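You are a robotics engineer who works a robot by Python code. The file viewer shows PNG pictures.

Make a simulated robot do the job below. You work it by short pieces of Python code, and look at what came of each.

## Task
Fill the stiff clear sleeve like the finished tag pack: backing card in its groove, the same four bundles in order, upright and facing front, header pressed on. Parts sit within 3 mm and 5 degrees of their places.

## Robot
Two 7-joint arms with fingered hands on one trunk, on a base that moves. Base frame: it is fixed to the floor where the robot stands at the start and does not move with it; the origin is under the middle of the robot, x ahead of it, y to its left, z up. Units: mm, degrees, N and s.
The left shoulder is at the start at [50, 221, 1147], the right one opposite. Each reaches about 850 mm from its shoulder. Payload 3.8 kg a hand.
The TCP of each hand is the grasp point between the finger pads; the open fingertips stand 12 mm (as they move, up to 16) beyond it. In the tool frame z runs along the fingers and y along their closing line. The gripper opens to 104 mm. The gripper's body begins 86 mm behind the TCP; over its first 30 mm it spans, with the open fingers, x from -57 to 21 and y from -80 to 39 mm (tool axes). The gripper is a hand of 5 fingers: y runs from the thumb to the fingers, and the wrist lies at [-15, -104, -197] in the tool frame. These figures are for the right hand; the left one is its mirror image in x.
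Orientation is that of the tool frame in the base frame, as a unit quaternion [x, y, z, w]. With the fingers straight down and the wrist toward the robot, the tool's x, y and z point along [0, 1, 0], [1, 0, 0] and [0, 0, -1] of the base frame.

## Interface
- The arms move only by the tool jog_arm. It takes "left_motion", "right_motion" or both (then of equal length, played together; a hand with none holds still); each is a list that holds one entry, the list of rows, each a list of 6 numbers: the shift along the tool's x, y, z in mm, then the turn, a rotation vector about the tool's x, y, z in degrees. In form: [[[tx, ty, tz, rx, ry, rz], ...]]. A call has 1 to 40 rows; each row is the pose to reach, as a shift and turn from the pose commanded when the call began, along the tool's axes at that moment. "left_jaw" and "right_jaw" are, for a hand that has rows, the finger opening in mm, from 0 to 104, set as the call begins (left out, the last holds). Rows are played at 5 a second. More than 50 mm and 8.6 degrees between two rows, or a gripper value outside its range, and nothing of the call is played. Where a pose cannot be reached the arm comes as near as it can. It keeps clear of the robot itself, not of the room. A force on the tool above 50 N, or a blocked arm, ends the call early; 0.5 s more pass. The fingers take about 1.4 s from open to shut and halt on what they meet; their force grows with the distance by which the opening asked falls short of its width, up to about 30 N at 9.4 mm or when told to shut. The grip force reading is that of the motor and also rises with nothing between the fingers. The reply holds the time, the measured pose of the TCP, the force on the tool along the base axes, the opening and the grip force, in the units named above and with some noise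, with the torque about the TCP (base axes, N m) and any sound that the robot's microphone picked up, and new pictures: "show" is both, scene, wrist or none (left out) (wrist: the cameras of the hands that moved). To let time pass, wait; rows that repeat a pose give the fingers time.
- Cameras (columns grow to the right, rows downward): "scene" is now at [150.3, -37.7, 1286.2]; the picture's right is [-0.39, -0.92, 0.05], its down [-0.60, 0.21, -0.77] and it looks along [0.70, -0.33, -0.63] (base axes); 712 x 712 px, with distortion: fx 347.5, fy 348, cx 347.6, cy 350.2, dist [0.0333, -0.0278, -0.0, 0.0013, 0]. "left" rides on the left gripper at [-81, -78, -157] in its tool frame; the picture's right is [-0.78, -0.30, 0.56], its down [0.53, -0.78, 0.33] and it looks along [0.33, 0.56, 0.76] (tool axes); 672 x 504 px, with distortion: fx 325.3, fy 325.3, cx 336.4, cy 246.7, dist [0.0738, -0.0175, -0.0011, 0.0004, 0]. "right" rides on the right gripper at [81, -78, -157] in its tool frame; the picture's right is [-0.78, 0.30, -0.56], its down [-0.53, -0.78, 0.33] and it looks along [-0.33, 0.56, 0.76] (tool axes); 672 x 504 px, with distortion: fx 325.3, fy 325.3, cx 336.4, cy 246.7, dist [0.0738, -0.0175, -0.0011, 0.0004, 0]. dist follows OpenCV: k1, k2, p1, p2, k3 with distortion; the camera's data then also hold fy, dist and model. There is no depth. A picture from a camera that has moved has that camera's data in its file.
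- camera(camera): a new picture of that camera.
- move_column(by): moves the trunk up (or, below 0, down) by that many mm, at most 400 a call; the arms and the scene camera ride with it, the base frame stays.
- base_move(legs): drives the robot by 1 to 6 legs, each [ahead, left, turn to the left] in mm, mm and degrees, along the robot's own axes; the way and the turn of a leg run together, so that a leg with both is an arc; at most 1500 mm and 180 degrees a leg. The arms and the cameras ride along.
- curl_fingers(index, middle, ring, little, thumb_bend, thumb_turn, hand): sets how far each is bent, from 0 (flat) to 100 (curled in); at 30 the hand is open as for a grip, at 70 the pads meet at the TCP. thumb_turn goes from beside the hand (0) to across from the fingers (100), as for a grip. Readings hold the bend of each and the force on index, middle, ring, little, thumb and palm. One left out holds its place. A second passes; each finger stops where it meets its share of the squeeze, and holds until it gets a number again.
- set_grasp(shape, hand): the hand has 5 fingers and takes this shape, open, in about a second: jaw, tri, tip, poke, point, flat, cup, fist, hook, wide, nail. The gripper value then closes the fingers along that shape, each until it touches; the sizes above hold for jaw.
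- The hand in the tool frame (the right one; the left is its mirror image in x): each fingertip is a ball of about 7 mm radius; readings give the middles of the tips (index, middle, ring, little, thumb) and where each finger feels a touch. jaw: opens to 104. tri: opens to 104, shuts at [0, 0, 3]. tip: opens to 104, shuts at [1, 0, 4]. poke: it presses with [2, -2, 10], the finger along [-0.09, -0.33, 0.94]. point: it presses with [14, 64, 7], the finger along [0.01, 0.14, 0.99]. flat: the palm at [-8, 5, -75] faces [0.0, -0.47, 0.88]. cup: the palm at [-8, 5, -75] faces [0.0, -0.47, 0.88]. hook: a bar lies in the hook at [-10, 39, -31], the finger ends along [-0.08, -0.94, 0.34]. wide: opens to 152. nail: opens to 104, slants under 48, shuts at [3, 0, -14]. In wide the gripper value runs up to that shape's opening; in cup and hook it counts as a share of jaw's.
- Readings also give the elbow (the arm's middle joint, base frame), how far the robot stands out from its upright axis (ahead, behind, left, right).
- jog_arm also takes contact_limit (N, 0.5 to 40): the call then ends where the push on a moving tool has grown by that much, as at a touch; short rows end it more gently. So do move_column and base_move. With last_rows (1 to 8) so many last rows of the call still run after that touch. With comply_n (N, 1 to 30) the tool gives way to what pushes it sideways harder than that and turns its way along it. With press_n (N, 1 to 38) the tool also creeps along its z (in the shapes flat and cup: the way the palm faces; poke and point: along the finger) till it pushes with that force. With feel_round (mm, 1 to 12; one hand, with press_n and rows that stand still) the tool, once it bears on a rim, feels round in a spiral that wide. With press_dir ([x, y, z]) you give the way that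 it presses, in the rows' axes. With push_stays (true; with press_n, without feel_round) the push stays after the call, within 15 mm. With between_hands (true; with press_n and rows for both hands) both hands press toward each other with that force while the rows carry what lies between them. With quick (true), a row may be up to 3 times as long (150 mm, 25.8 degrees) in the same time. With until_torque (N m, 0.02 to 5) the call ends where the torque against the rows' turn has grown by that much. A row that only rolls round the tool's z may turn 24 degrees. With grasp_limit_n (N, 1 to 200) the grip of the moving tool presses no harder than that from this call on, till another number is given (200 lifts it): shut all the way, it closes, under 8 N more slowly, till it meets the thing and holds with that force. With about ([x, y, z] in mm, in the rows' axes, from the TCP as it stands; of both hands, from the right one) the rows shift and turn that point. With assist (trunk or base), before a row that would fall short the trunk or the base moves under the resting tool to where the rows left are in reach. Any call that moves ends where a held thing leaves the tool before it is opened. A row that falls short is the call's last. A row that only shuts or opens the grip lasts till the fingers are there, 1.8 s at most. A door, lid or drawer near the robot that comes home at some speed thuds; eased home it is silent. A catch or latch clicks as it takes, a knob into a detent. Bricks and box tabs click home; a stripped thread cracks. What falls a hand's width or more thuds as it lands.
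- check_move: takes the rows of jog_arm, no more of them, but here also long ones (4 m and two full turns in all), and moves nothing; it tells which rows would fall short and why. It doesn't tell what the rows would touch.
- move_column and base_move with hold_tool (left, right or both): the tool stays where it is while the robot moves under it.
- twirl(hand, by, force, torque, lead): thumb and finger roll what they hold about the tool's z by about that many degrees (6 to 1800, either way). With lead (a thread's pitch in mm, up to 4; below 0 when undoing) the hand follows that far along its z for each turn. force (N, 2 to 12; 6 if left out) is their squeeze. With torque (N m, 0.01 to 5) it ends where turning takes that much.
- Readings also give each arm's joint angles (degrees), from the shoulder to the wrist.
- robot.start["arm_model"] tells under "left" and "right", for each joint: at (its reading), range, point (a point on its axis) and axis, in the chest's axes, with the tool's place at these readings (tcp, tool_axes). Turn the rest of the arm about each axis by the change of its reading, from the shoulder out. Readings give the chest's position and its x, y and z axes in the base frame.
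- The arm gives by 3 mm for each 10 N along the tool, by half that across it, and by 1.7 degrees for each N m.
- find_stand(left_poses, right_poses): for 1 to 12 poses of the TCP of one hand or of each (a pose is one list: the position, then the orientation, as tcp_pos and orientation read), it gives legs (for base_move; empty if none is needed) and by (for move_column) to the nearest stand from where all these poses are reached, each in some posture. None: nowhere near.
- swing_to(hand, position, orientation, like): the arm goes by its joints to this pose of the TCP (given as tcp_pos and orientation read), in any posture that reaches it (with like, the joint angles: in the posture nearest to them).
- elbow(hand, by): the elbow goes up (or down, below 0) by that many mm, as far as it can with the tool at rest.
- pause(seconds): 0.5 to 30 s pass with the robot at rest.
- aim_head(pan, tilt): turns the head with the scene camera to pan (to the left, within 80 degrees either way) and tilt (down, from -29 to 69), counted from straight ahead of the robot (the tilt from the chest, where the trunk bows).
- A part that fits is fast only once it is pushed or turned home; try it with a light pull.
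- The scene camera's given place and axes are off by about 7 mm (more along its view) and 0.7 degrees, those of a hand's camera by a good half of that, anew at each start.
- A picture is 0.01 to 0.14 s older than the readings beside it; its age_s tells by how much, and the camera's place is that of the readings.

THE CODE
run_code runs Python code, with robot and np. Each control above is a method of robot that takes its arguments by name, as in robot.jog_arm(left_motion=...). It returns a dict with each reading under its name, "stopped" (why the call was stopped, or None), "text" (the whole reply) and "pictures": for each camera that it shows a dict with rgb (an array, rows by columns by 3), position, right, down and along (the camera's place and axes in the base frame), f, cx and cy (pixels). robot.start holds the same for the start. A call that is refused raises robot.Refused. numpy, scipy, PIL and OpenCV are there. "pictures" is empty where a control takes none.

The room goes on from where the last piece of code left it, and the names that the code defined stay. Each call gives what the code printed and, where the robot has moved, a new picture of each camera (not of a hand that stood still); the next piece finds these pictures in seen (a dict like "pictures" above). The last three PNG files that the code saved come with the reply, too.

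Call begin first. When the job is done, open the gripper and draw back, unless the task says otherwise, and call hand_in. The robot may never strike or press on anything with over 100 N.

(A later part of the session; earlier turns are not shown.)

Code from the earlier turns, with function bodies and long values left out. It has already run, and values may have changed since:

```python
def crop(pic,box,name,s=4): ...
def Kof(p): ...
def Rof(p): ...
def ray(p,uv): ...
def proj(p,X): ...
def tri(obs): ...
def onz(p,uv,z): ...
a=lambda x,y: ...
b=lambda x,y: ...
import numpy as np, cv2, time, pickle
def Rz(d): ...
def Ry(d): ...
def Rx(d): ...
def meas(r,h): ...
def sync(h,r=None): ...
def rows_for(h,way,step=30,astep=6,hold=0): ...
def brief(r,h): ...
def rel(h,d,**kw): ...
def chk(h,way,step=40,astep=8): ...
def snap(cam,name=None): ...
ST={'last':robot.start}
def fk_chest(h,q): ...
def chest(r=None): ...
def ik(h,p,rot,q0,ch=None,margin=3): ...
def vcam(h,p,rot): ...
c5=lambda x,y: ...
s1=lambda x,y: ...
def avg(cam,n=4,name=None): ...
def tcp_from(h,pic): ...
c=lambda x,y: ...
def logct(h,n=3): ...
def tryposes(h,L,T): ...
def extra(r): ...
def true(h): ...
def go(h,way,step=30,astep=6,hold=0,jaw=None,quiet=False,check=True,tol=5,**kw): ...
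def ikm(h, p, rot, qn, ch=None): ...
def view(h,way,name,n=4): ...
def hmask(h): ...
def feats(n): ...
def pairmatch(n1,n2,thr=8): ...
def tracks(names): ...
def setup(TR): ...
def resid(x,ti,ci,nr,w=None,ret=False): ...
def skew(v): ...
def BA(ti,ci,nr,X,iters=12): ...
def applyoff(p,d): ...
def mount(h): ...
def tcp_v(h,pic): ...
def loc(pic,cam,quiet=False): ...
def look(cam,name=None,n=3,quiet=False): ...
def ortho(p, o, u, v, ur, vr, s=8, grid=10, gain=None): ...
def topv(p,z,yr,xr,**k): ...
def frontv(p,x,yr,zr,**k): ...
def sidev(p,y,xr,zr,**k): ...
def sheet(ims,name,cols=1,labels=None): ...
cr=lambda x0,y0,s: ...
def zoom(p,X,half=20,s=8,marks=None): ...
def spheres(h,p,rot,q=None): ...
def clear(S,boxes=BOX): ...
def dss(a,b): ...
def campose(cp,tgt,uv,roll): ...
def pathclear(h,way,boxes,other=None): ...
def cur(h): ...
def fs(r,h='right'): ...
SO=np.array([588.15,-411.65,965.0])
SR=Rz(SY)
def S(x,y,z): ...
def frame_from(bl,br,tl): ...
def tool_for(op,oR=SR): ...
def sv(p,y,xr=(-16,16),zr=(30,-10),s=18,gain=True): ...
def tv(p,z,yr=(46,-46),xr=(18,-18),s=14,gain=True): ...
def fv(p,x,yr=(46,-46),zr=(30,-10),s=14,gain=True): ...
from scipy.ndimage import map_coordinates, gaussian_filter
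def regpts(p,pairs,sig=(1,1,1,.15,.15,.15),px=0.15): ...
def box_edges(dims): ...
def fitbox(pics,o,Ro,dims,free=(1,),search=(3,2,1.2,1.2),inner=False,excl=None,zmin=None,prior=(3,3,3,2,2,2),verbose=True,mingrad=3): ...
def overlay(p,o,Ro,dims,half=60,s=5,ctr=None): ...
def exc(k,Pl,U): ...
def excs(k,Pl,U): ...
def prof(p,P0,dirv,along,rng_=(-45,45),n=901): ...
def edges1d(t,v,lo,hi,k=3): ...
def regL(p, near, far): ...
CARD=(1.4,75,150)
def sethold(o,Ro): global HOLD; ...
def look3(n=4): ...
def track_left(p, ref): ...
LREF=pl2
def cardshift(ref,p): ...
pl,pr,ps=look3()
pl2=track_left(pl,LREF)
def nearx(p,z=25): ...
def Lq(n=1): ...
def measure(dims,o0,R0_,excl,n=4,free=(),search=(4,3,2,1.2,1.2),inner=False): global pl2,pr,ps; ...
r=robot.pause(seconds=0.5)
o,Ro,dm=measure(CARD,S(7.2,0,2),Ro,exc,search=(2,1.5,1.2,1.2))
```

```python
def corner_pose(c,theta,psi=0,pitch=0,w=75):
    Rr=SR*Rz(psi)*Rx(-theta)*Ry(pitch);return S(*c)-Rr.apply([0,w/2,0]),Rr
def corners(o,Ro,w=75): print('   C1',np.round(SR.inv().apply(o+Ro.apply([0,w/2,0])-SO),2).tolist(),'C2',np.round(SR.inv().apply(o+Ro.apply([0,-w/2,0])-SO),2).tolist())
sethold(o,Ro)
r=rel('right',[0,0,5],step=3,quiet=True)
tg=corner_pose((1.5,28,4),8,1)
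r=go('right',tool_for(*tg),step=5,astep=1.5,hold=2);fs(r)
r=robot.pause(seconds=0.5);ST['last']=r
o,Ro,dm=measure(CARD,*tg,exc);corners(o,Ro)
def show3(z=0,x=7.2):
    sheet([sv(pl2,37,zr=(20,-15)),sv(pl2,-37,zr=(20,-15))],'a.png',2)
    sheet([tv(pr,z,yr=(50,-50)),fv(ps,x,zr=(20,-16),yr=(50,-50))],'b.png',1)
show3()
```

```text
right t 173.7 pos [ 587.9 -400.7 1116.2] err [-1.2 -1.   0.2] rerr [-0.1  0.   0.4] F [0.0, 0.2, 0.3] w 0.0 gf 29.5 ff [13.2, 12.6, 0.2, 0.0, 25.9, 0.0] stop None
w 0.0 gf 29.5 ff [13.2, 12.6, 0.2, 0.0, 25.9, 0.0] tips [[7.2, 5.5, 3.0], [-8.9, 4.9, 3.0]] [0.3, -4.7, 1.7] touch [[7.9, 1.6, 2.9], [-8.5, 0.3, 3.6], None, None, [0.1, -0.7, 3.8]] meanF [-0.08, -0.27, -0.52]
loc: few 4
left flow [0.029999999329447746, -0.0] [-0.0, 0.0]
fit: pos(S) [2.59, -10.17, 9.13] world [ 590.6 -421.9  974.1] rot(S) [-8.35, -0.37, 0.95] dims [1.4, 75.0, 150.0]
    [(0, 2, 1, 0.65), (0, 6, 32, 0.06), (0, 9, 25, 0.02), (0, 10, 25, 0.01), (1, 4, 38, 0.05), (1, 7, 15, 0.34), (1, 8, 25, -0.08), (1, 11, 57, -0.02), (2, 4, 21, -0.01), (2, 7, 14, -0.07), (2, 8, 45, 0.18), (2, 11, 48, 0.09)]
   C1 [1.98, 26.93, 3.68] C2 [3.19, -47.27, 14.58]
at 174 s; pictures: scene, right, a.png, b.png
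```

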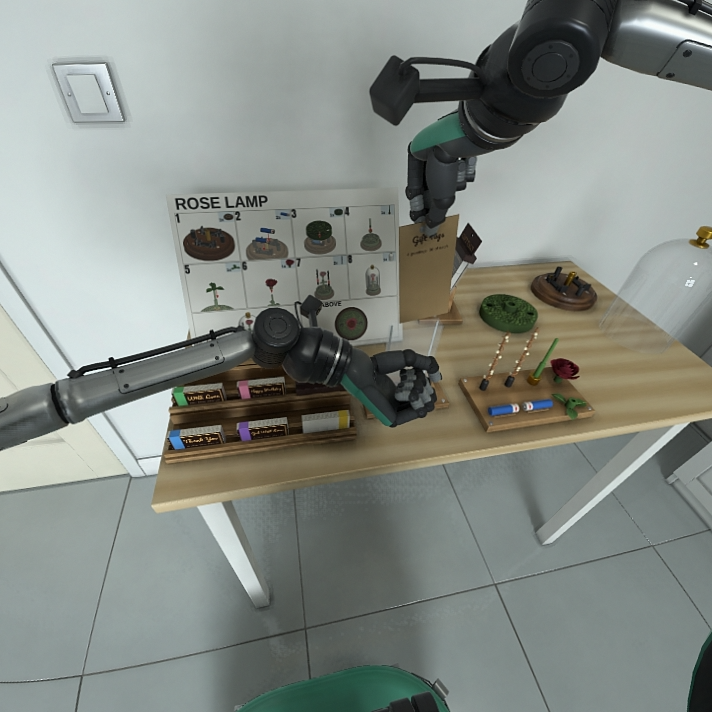

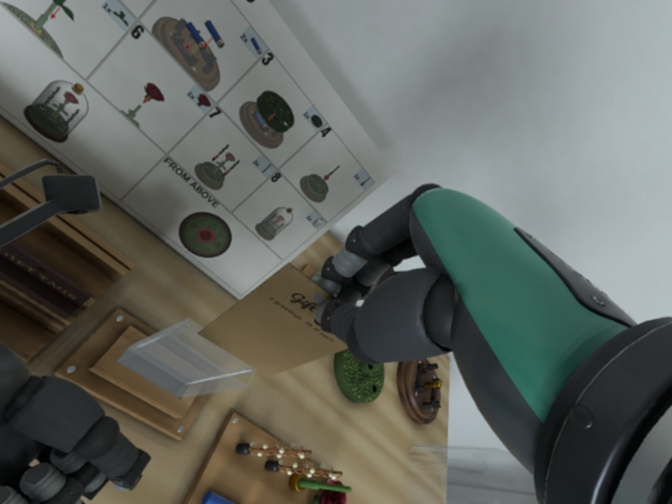

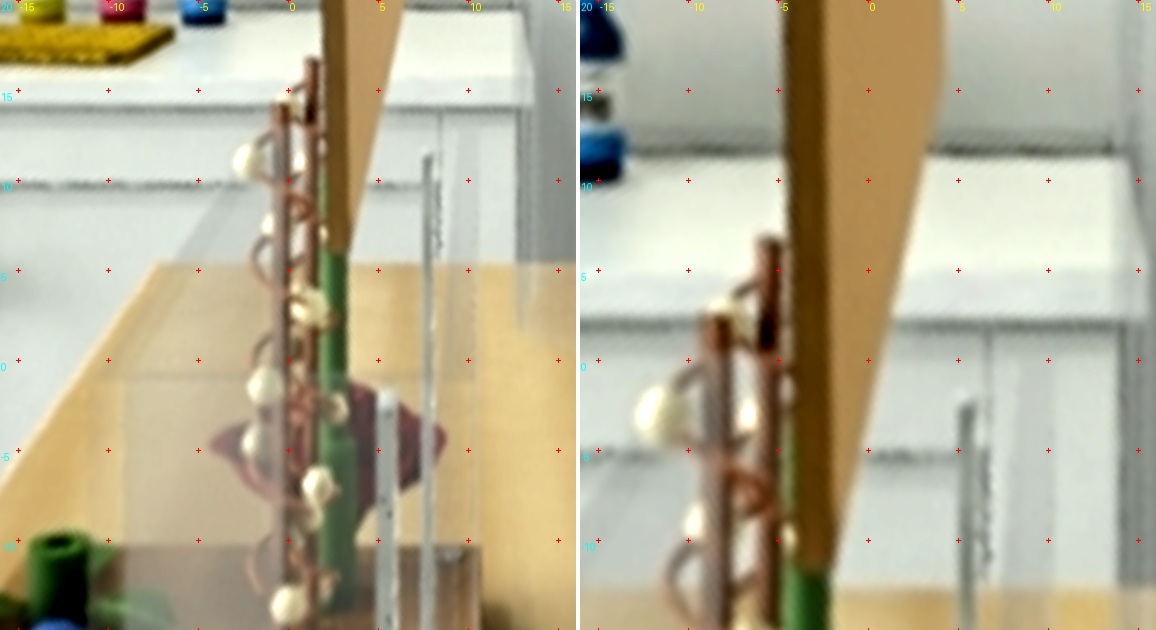

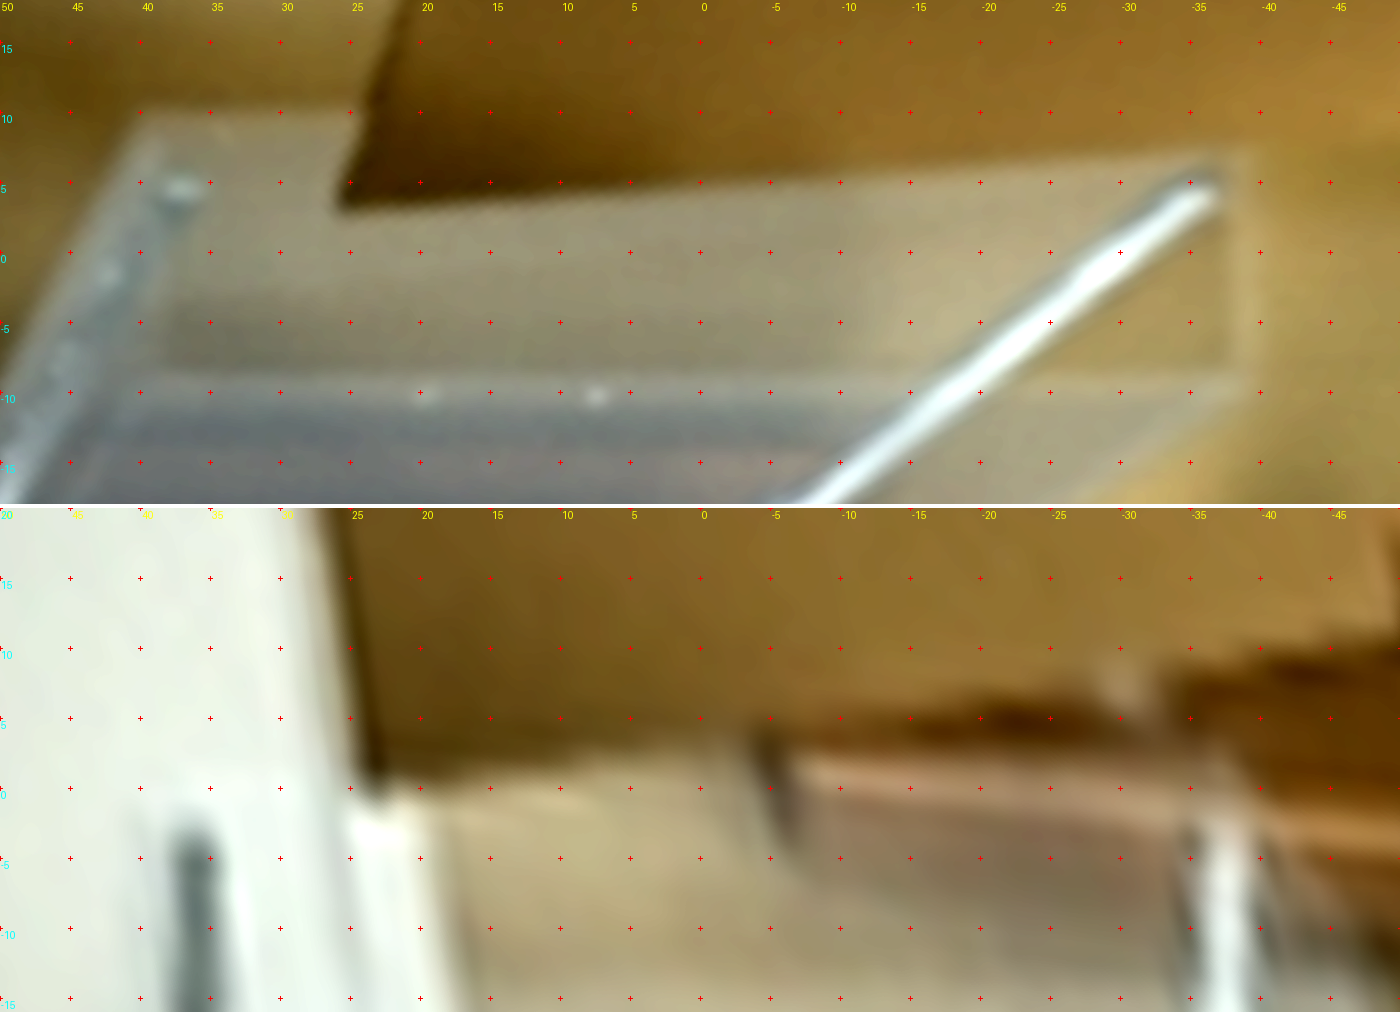

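```python
sethold(o,Ro)
tg=corner_pose((8.6,29,-5),8,0.7)
r=go('right',[tool_for(*corner_pose((2,29,-5),8,0.7)),tool_for(*tg)],step=1.5,astep=1,hold=2,contact_limit=4);fs(r)
o,Ro,dm=measure(CARD,*corner_pose((7.5,29,-5),8,0.7),exc,search=(3,2,1.2,1.2));corners(o,Ro)
show3()
```

```text
right t 177.0 pos [ 596.2 -399.  1108.1] err [-0.3 -0.3  0.9] rerr [0.1 0.2 0.1] F [-1.1, -0.1, 0.0] w 0.0 gf 30.0 ff [13.3, 12.5, 0.1, 0.0, 25.9, 0.0] stop None
w 0.0 gf 30.0 ff [13.3, 12.5, 0.1, 0.0, 25.9, 0.0] tips [[7.2, 5.5, 3.0], [-8.9, 4.9, 3.0]] [0.3, -4.7, 1.7] touch [[7.9, 2.4, 3.1], [-8.8, 1.3, 3.5], None, None, [0.3, 0.3, 2.6]] meanF [-0.14, 0.14, 0.11]
loc: few 2
left flow [0.03999999910593033, 0.019999999552965164] [0.029999999329447746, 0.009999999776482582]
fit: pos(S) [8.68, -7.24, -0.11] world [ 596.7 -419.   964.9] rot(S) [-7.75, 0.28, 0.5] dims [1.4, 75.0, 150.0]
    [(0, 2, 1, 0.61), (0, 6, 31, 0.1), (0, 9, 24, 0.05), (0, 10, 23, -0.0), (1, 4, 40, -0.11), (1, 7, 16, 0.63), (1, 8, 25, -0.01), (1, 11, 58, -0.0), (2, 4, 19, -0.1), (2, 7, 13, -0.04), (2, 8, 44, 0.19), (2, 11, 47, 0.05)]
   C1 [8.34, 29.92, -5.16] C2 [9.01, -44.39, 4.95]
at 177 s; pictures: scene, right, a.png, b.png
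```

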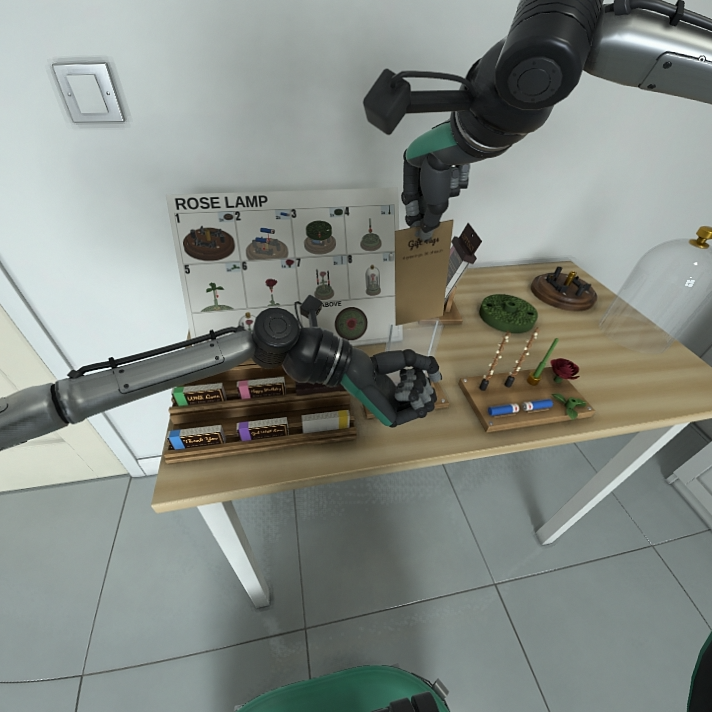

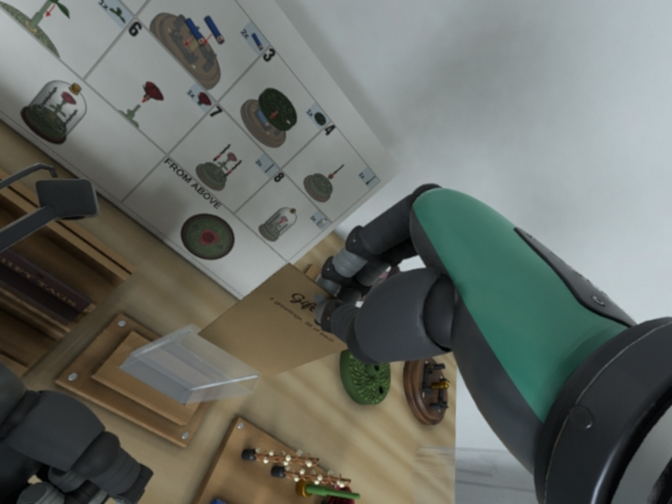

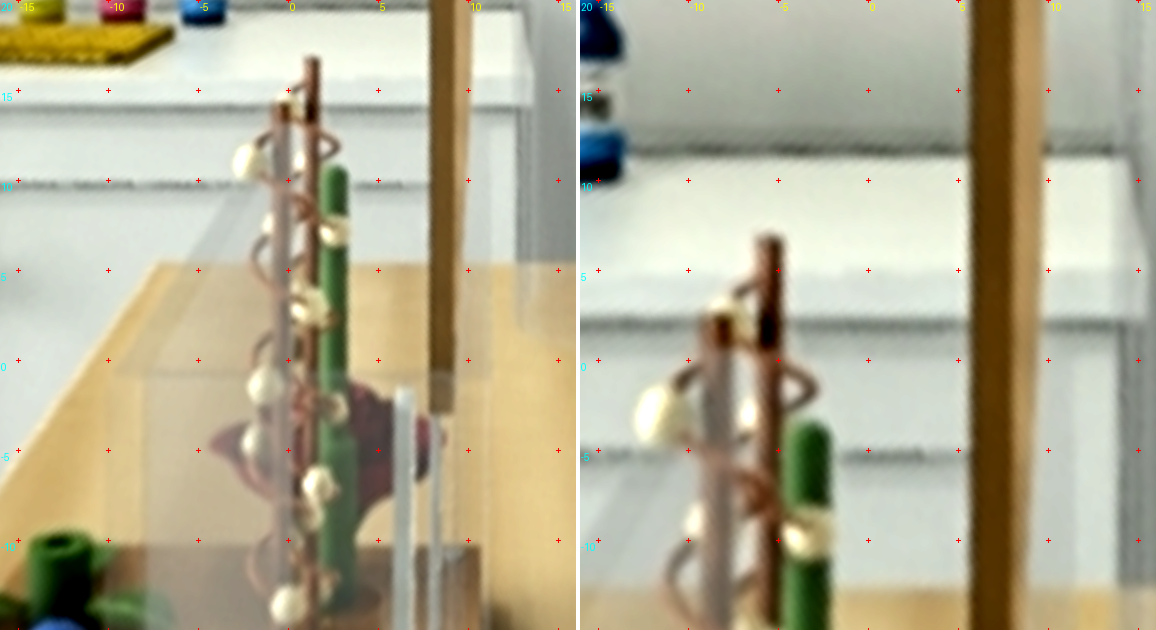

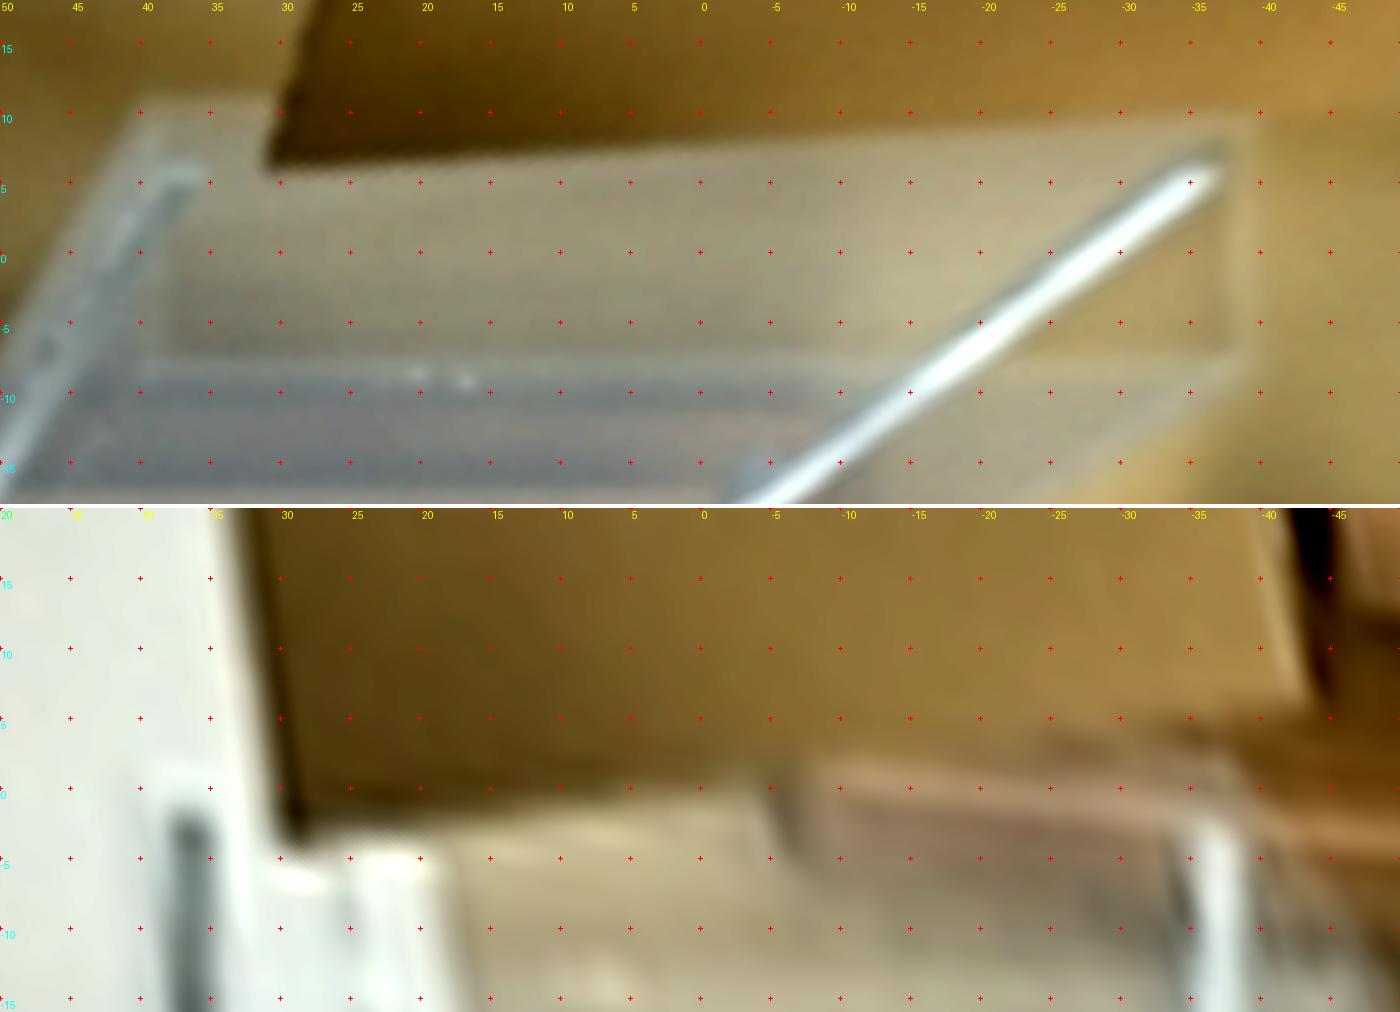

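```python
sethold(o,Ro)
tg=corner_pose((8.3,37.5,-5.2),7,0.4)
r=go('right',[tool_for(*tg)],step=1.0,astep=1,hold=2,contact_limit=4);fs(r)
o,Ro,dm=measure(CARD,*tg,exc,search=(2,1.5,1.2,1.2));corners(o,Ro)
show3()
```

```text
right t 178.8 pos [ 595.5 -395.5 1107.9] err [-0.2 -2.5  0.9] rerr [-0.2 -0.   0.2] F [-0.3, 0.5, 0.1] w 0.0 gf 29.7 ff [13.2, 12.7, 0.0, 0.1, 26.0, 0.0] stop None
w 0.0 gf 29.7 ff [13.2, 12.7, 0.0, 0.1, 26.0, 0.0] tips [[7.2, 5.5, 3.0], [-8.9, 4.9, 3.0]] [0.3, -4.7, 1.7] touch [[7.8, 2.4, 3.0], [-8.3, 1.0, 2.5], None, None, [-0.4, -0.2, 2.8]] meanF [0.15, -0.42, -0.15]
loc: few 4
left flow [0.009999999776482582, 0.019999999552965164] [-0.019999999552965164, 0.03999999910593033]
fit: pos(S) [9.2, -1.58, 0.31] world [ 597.3 -413.4  965.3] rot(S) [-7.48, -0.43, -0.47] dims [1.4, 75.0, 150.0]
    [(0, 6, 36, 0.05), (0, 9, 23, -0.11), (0, 10, 24, -0.04), (1, 4, 37, -0.45), (1, 7, 15, 0.6), (1, 8, 16, 0.93), (1, 11, 57, -0.04), (2, 4, 19, 0.06), (2, 7, 14, -0.08), (2, 8, 44, 0.58), (2, 11, 47, -0.06)]
   C1 [9.53, 35.6, -4.57] C2 [8.88, -38.76, 5.2]
at 179 s; pictures: scene, right, a.png, b.png
```

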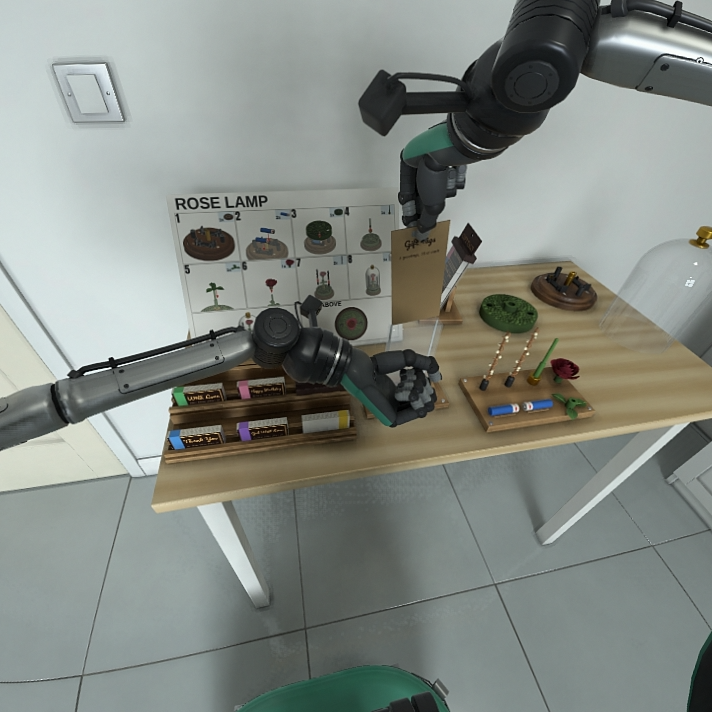

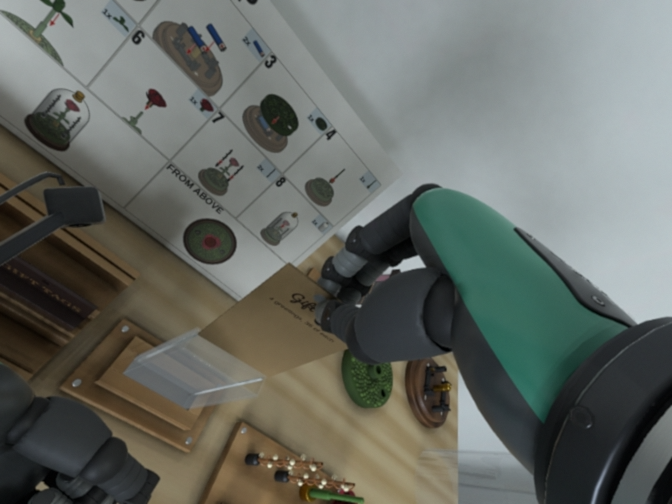

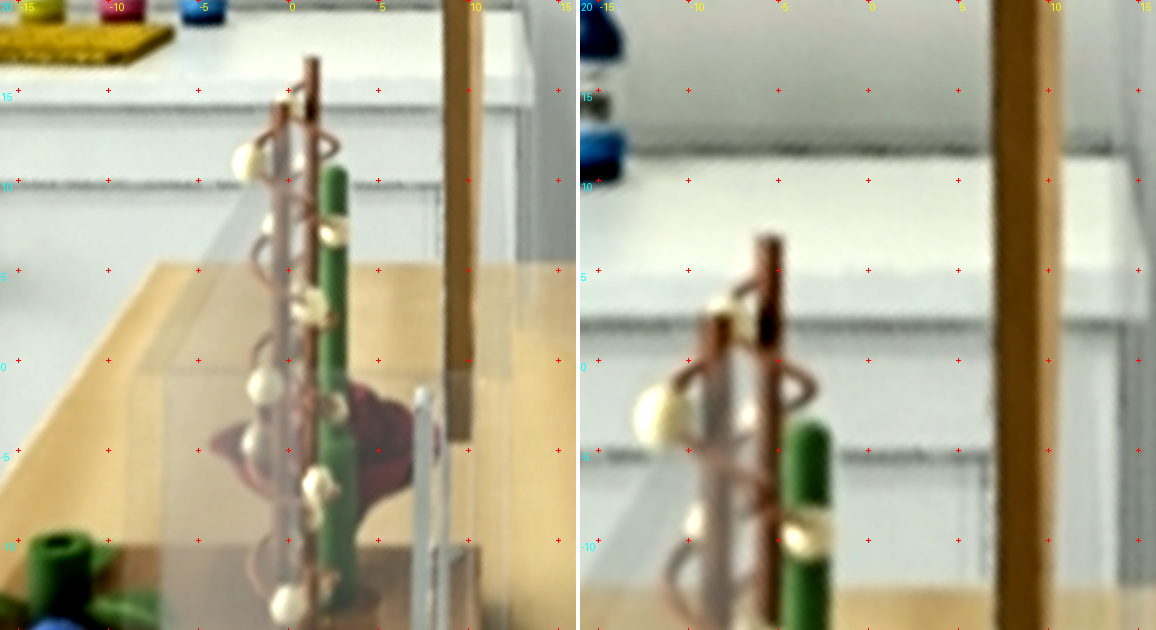

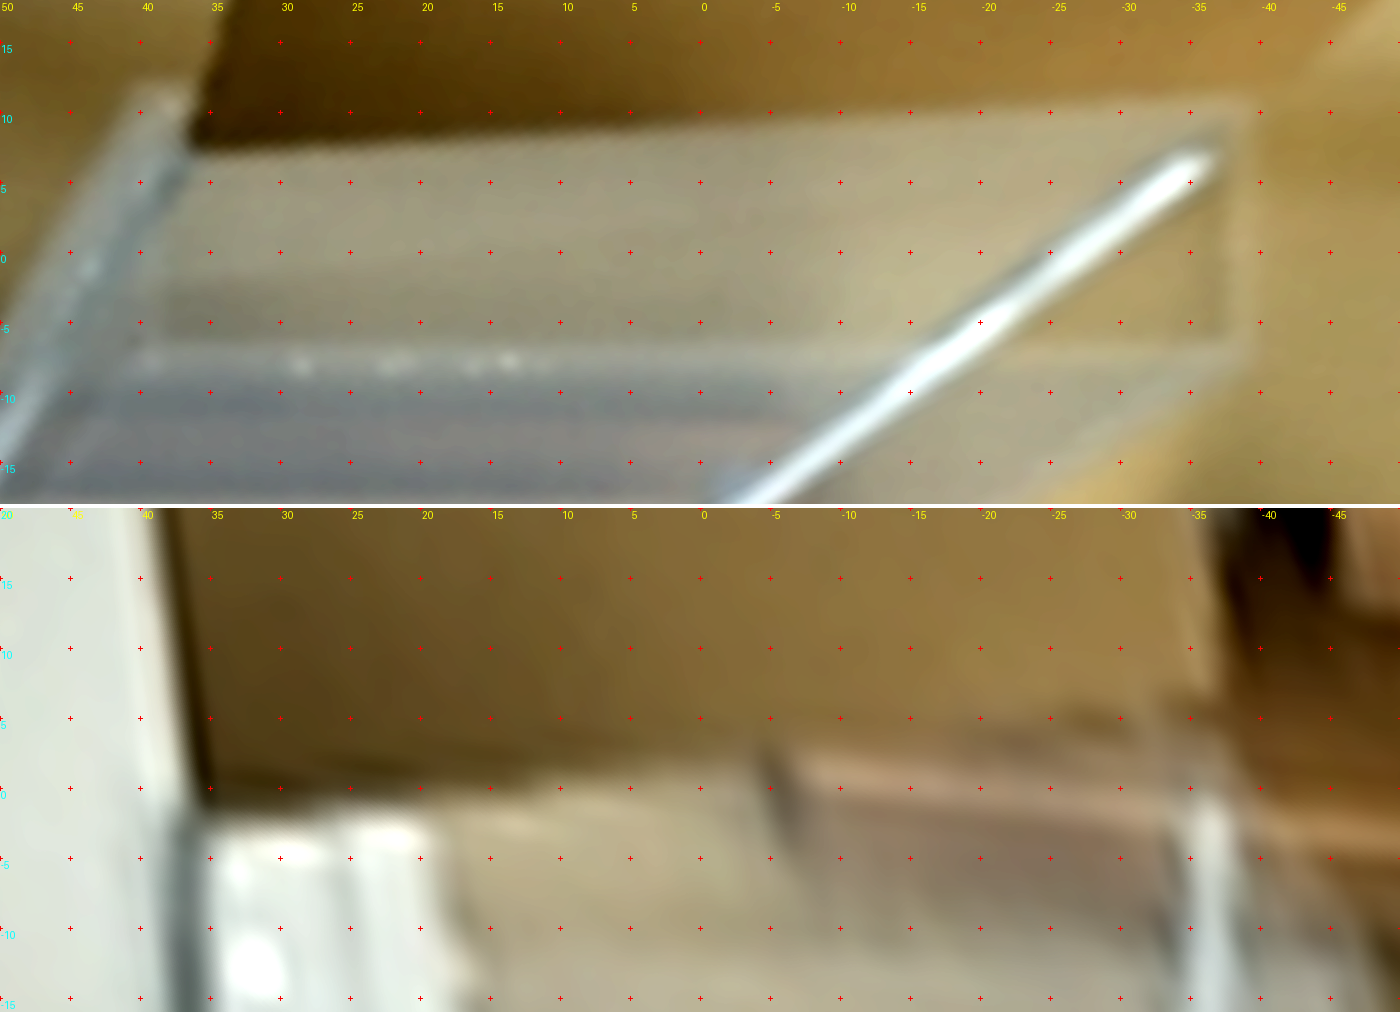

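```python
o,Ro,dm=fitbox([pl2,pr,ps],*corner_pose((9.4,35.3,-4.8),7.6,0.3),CARD,free=(),excl=exc,search=(1.5,1.2,1.2));corners(o,Ro)
sethold(o,Ro)
tg=corner_pose((8.3,37.5,-5.2),6,0.4)
r=go('right',[tool_for(*tg)],step=0.8,astep=0.5,hold=2,contact_limit=4);fs(r)
o,Ro,dm=measure(CARD,*tg,exc,search=(2,1.5,1.2,1.2));corners(o,Ro)
show3()
```

```text
fit: pos(S) [9.77, -1.68, -0.15] world [ 597.9 -413.5  964.9] rot(S) [-7.47, -0.25, 0.5] dims [1.4, 75.0, 150.0]
    [(0, 2, 1, 0.32), (0, 6, 34, 0.08), (0, 9, 23, 0.03), (0, 10, 23, 0.03), (1, 4, 41, -0.09), (1, 7, 15, 0.55), (1, 8, 27, 0.01), (1, 11, 58, 0.04), (2, 4, 19, -0.01), (2, 7, 13, -0.1), (2, 8, 45, 0.18), (2, 11, 47, -0.06)]
   C1 [9.45, 35.5, -5.02] C2 [10.09, -38.86, 4.73]
right t 180.0 pos [ 596.  -396.2 1107.3] err [ 0.9 -1.4  1. ] rerr [-0.2 -0.1  0.3] F [0.4, -0.7, -1.3] w 0.0 gf 30.2 ff [13.1, 12.7, 0.1, 0.0, 25.9, 0.0] stop None
w 0.0 gf 30.2 ff [13.1, 12.7, 0.1, 0.0, 25.9, 0.0] tips [[7.2, 5.5, 3.0], [-8.9, 4.9, 3.0]] [0.3, -4.7, 1.7] touch [[8.1, 2.6, 3.6], [-7.7, 0.8, 3.4], None, None, [0.1, -0.6, 2.9]] meanF [-0.03, 0.34, 0.18]
loc: few 4
left flow [0.05000000074505806, 0.029999999329447746] [0.019999999552965164, -0.009999999776482582]
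fit: pos(S) [8.57, 0.37, -0.82] world [ 596.7 -411.4  964.2] rot(S) [-6.26, -0.04, 0.53] dims [1.4, 75.0, 150.0]
    [(0, 2, 1, 0.37), (0, 6, 31, 0.03), (0, 9, 24, 0.02), (0, 10, 24, 0.01), (1, 4, 41, -0.06), (1, 7, 16, 0.17), (1, 8, 26, -0.01), (1, 11, 57, 0.01), (2, 4, 19, -0.05), (2, 7, 13, -0.18), (2, 8, 46, 0.13), (2, 11, 47, -0.14)]
   C1 [8.22, 37.65, -4.91] C2 [8.91, -36.9, 3.27]
at 180 s; pictures: scene, a.png, b.png
```

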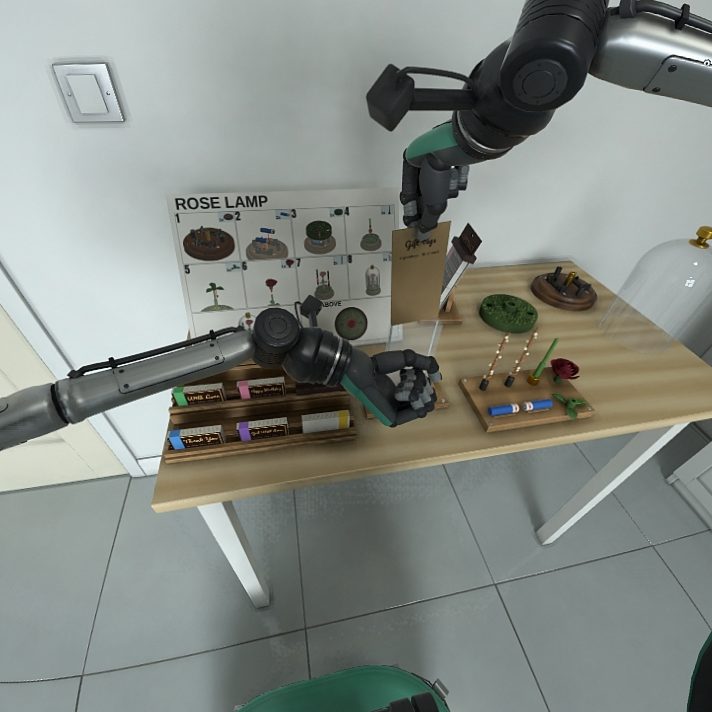

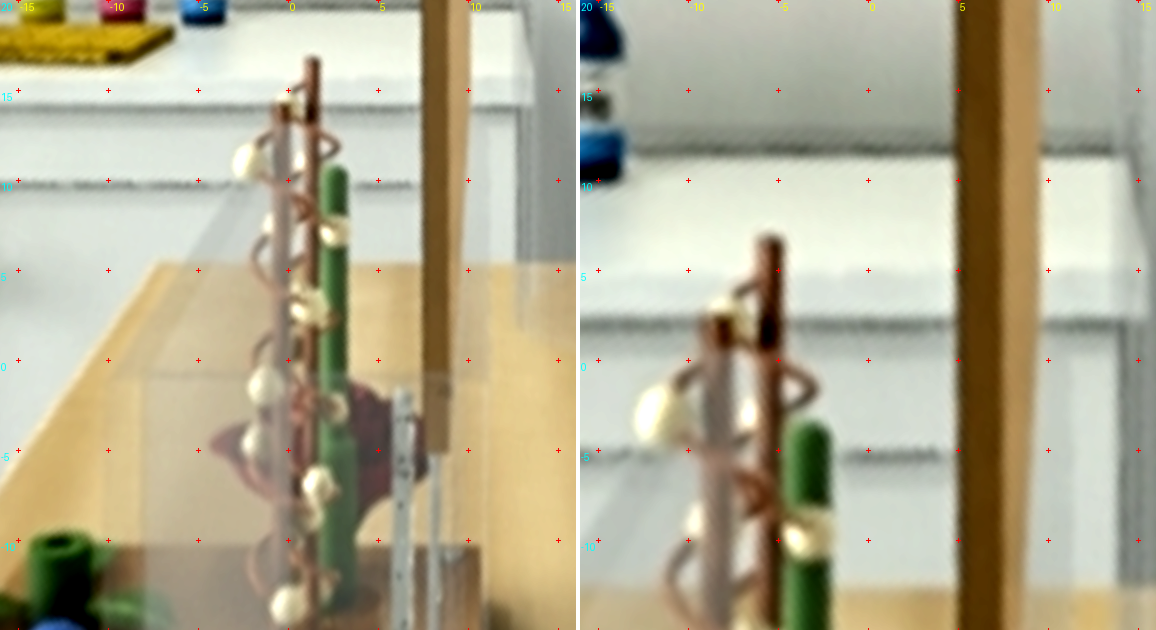

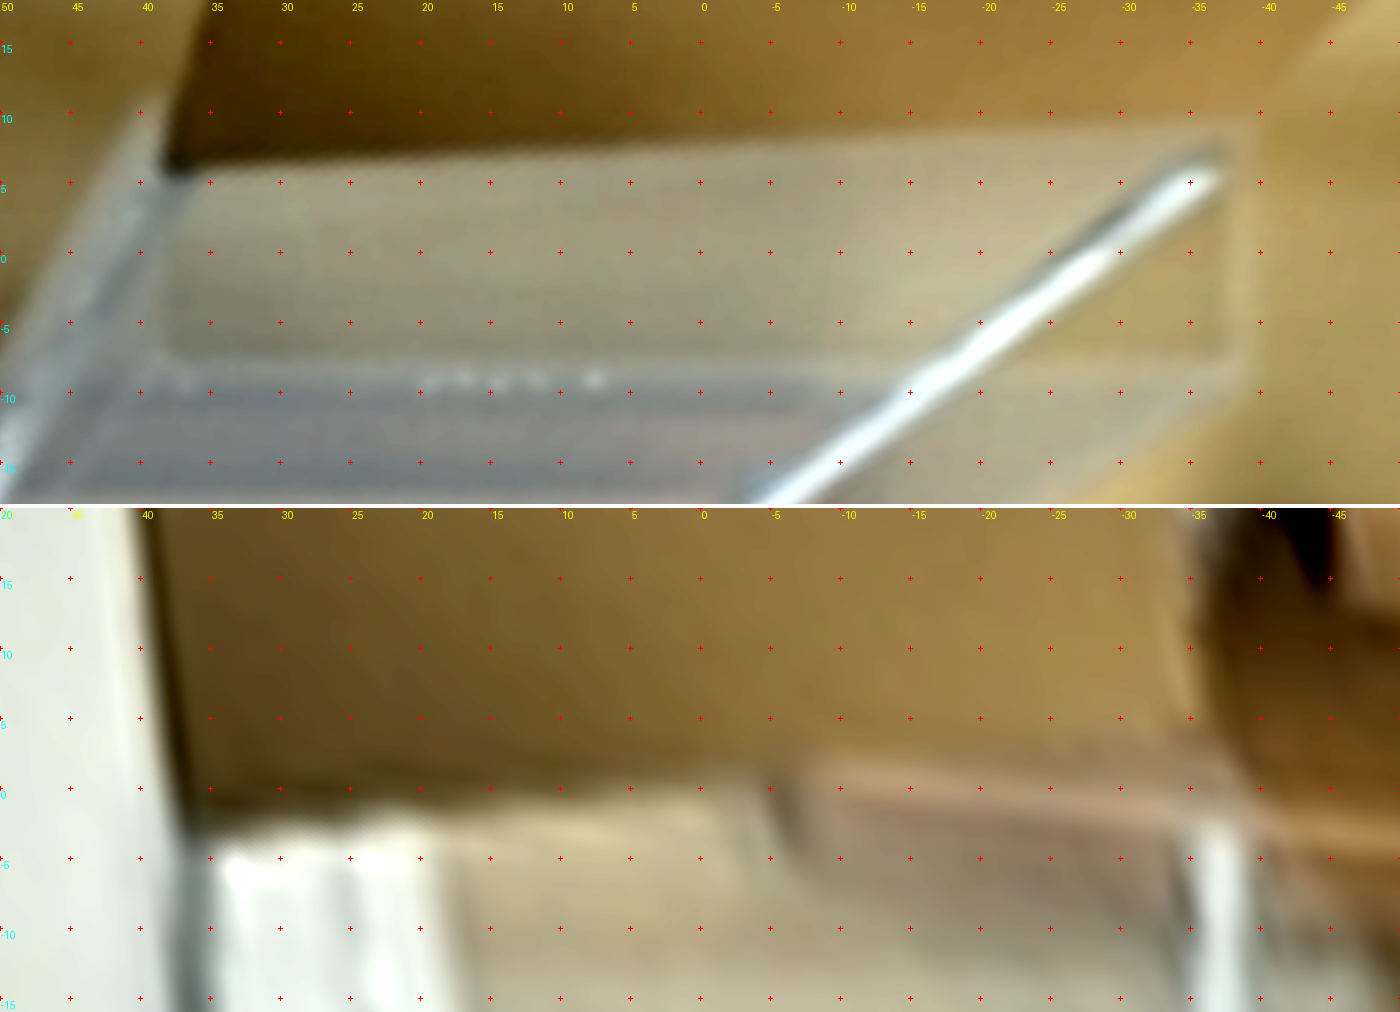

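```python
sethold(o,Ro)
tg=corner_pose((8.2,37.7,-9),1.5,0.3)
r=go('right',[tool_for(*corner_pose((8.2,37.7,-6.5),4,0.5)),tool_for(*tg)],step=0.8,astep=0.4,hold=2,contact_limit=3);fs(r)
o,Ro,dm=measure(CARD,*tg,exc,search=(2,1.5,1.2,1.2));corners(o,Ro)
show3()
```

```text
right t 184.2 pos [ 594.5 -405.3 1098. ] err [-0.4  1.5 -2. ] rerr [-0.   0.1  0.2] F [-0.7, 0.9, 0.6] w 0.0 gf 30.0 ff [13.1, 12.7, 0.1, 0.0, 25.8, 0.0] stop None
w 0.0 gf 30.0 ff [13.1, 12.7, 0.1, 0.0, 25.8, 0.0] tips [[7.2, 5.5, 3.0], [-8.9, 4.9, 3.0]] [0.3, -4.7, 1.7] touch [[7.8, 2.3, 3.5], [-8.1, 0.1, 3.1], None, None, [-1.1, -0.1, 2.5]] meanF [-0.1, -0.37, 0.03]
loc: few 4
left flow [0.05000000074505806, 0.05000000074505806] [0.019999999552965164, 0.03999999910593033]
fit: pos(S) [7.61, 0.28, -8.25] world [ 595.8 -411.5  956.8] rot(S) [-1.42, 0.1, 0.35] dims [1.4, 75.0, 150.0]
    [(0, 2, 1, 0.84), (0, 6, 26, 0.06), (0, 9, 25, -0.0), (0, 10, 29, -0.03), (1, 4, 39, -0.12), (1, 7, 16, 0.13), (1, 8, 28, 0.18), (1, 11, 57, -0.02), (2, 4, 20, -0.08), (2, 7, 12, 0.02), (2, 8, 41, 0.11), (2, 11, 47, -0.09)]
   C1 [7.39, 37.76, -9.17] C2 [7.84, -37.21, -7.32]
at 184 s; pictures: scene, right, a.png, b.png
```

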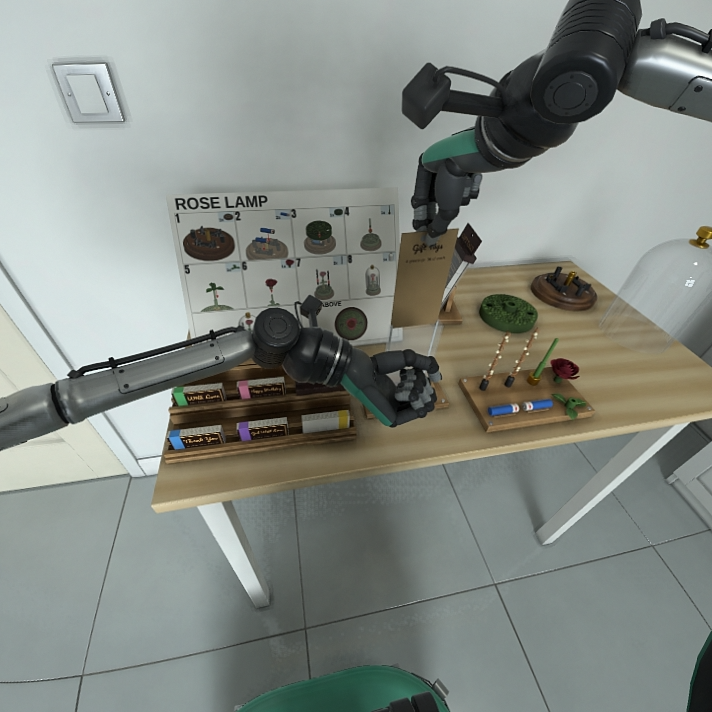

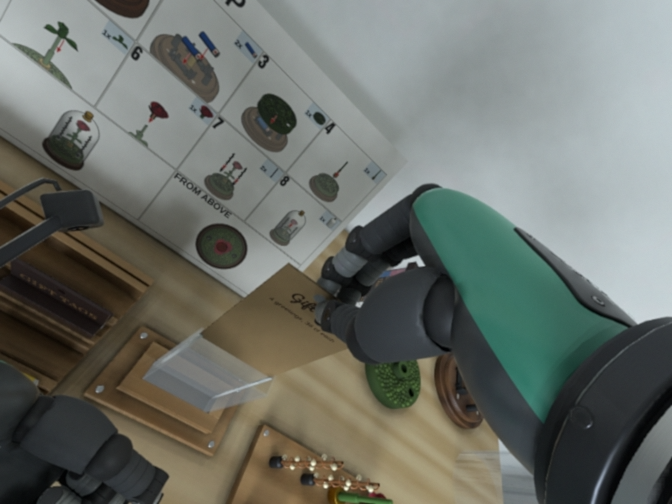

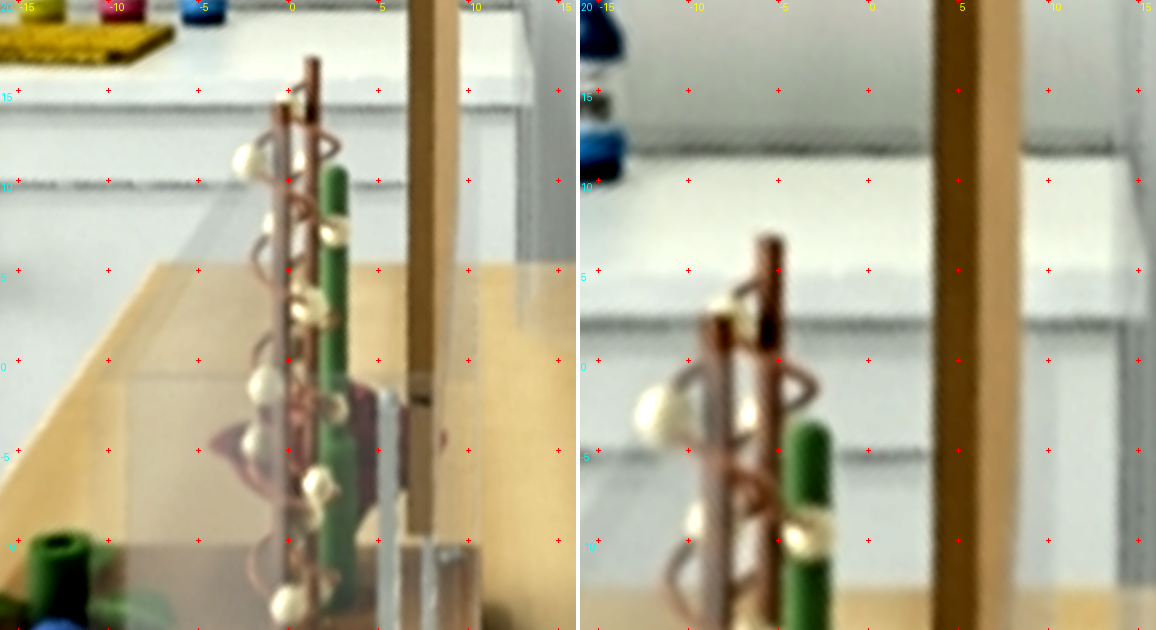

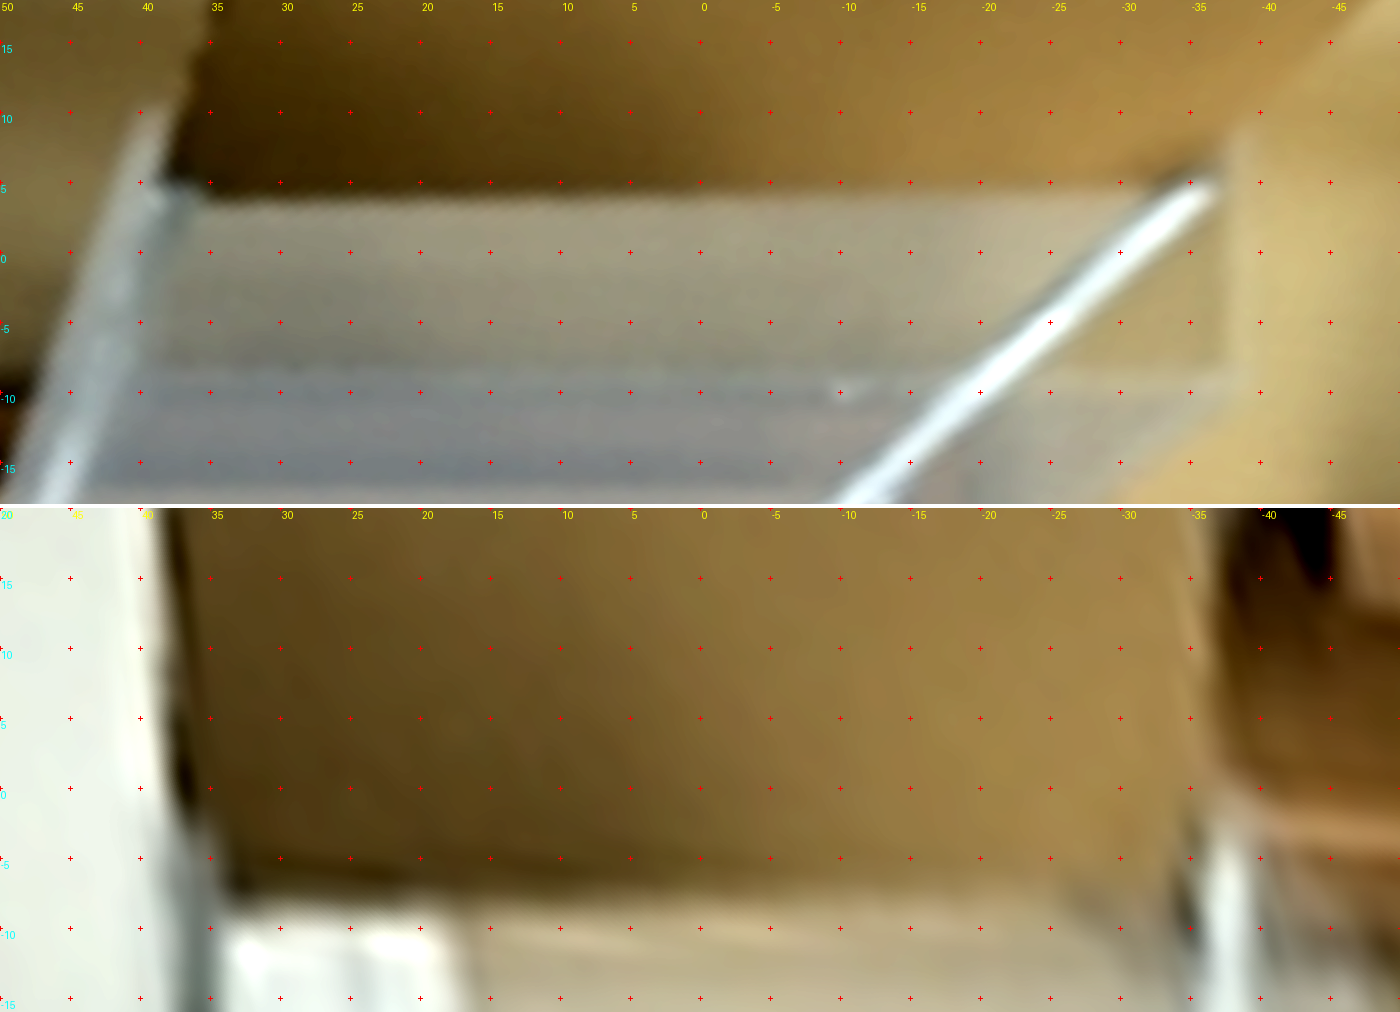

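```python
sethold(o,Ro)
r=go('right',[tool_for(S(7.3,0.1,-14))],step=1,astep=0.4,contact_limit=4);fs(r)
if not r['stopped']:
    r=go('right',[tool_for(S(7.2,0,-70))],step=3,hold=2,contact_limit=4);fs(r)
print(dss(cur('left'),cur('right')))
exc2=lambda k,Pl,U:exc(k,Pl,U)|(Pl[:,2]<72)
o,Ro,dm=measure(CARD,S(7.2,0,-70),SR,exc2,search=(2,1.5,1.2,1.2))
show3()
```

```text
right t 186.1 pos [ 595.5 -410.5 1095.2] err [ 1.2 -0.   0.9] rerr [ 0.2 -0.1  0.1] F [0.4, 0.2, 0.0] w 0.0 gf 29.9 ff [13.0, 13.4, 0.0, 0.1, 26.4, 0.0] stop None
w 0.0 gf 29.9 ff [13.0, 13.4, 0.0, 0.1, 26.4, 0.0] tips [[8.0, 6.3, 3.4], [-8.9, 4.9, 3.0]] [0.3, -4.7, 1.7] touch [[8.2, 1.9, 3.3], [-8.4, 0.6, 2.9], None, None, [-1.0, -0.5, 2.5]] meanF None
right t 190.8 pos [ 593.5 -411.3 1037.2] err [-0.7 -0.7 -1.1] rerr [ 0.2 -0.1  0.1] F [0.7, 0.6, 0.6] w 0.0 gf 29.8 ff [15.2, 12.3, 0.0, 0.0, 27.4, 0.0] stop None
w 0.0 gf 29.8 ff [15.2, 12.3, 0.0, 0.0, 27.4, 0.0] tips [[9.4, 4.6, 2.9], [-8.8, 3.8, 4.0]] [0.3, -4.7, 1.7] touch [[8.9, 0.9, 2.0], [-8.4, -0.1, 3.0], None, None, [0.0, -1.0, 3.0]] meanF [0.25, -0.15, -0.45]
65.85906063370655
loc: few 2
left flow [-0.03999999910593033, 0.05000000074505806] [-0.10999999940395355, 0.10999999940395355]
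fit: pos(S) [7.8, -0.48, -70.91] world [ 595.9 -412.3  894.1] rot(S) [0.2, -0.36, -0.73] dims [1.4, 75.0, 150.0]
    [(0, 9, 23, -0.01), (0, 10, 27, 0.03), (1, 11, 30, -0.05), (2, 7, 11, 0.01), (2, 8, 18, 0.5), (2, 11, 21, 0.08)]
at 191 s; pictures: scene, right, a.png, b.png
```

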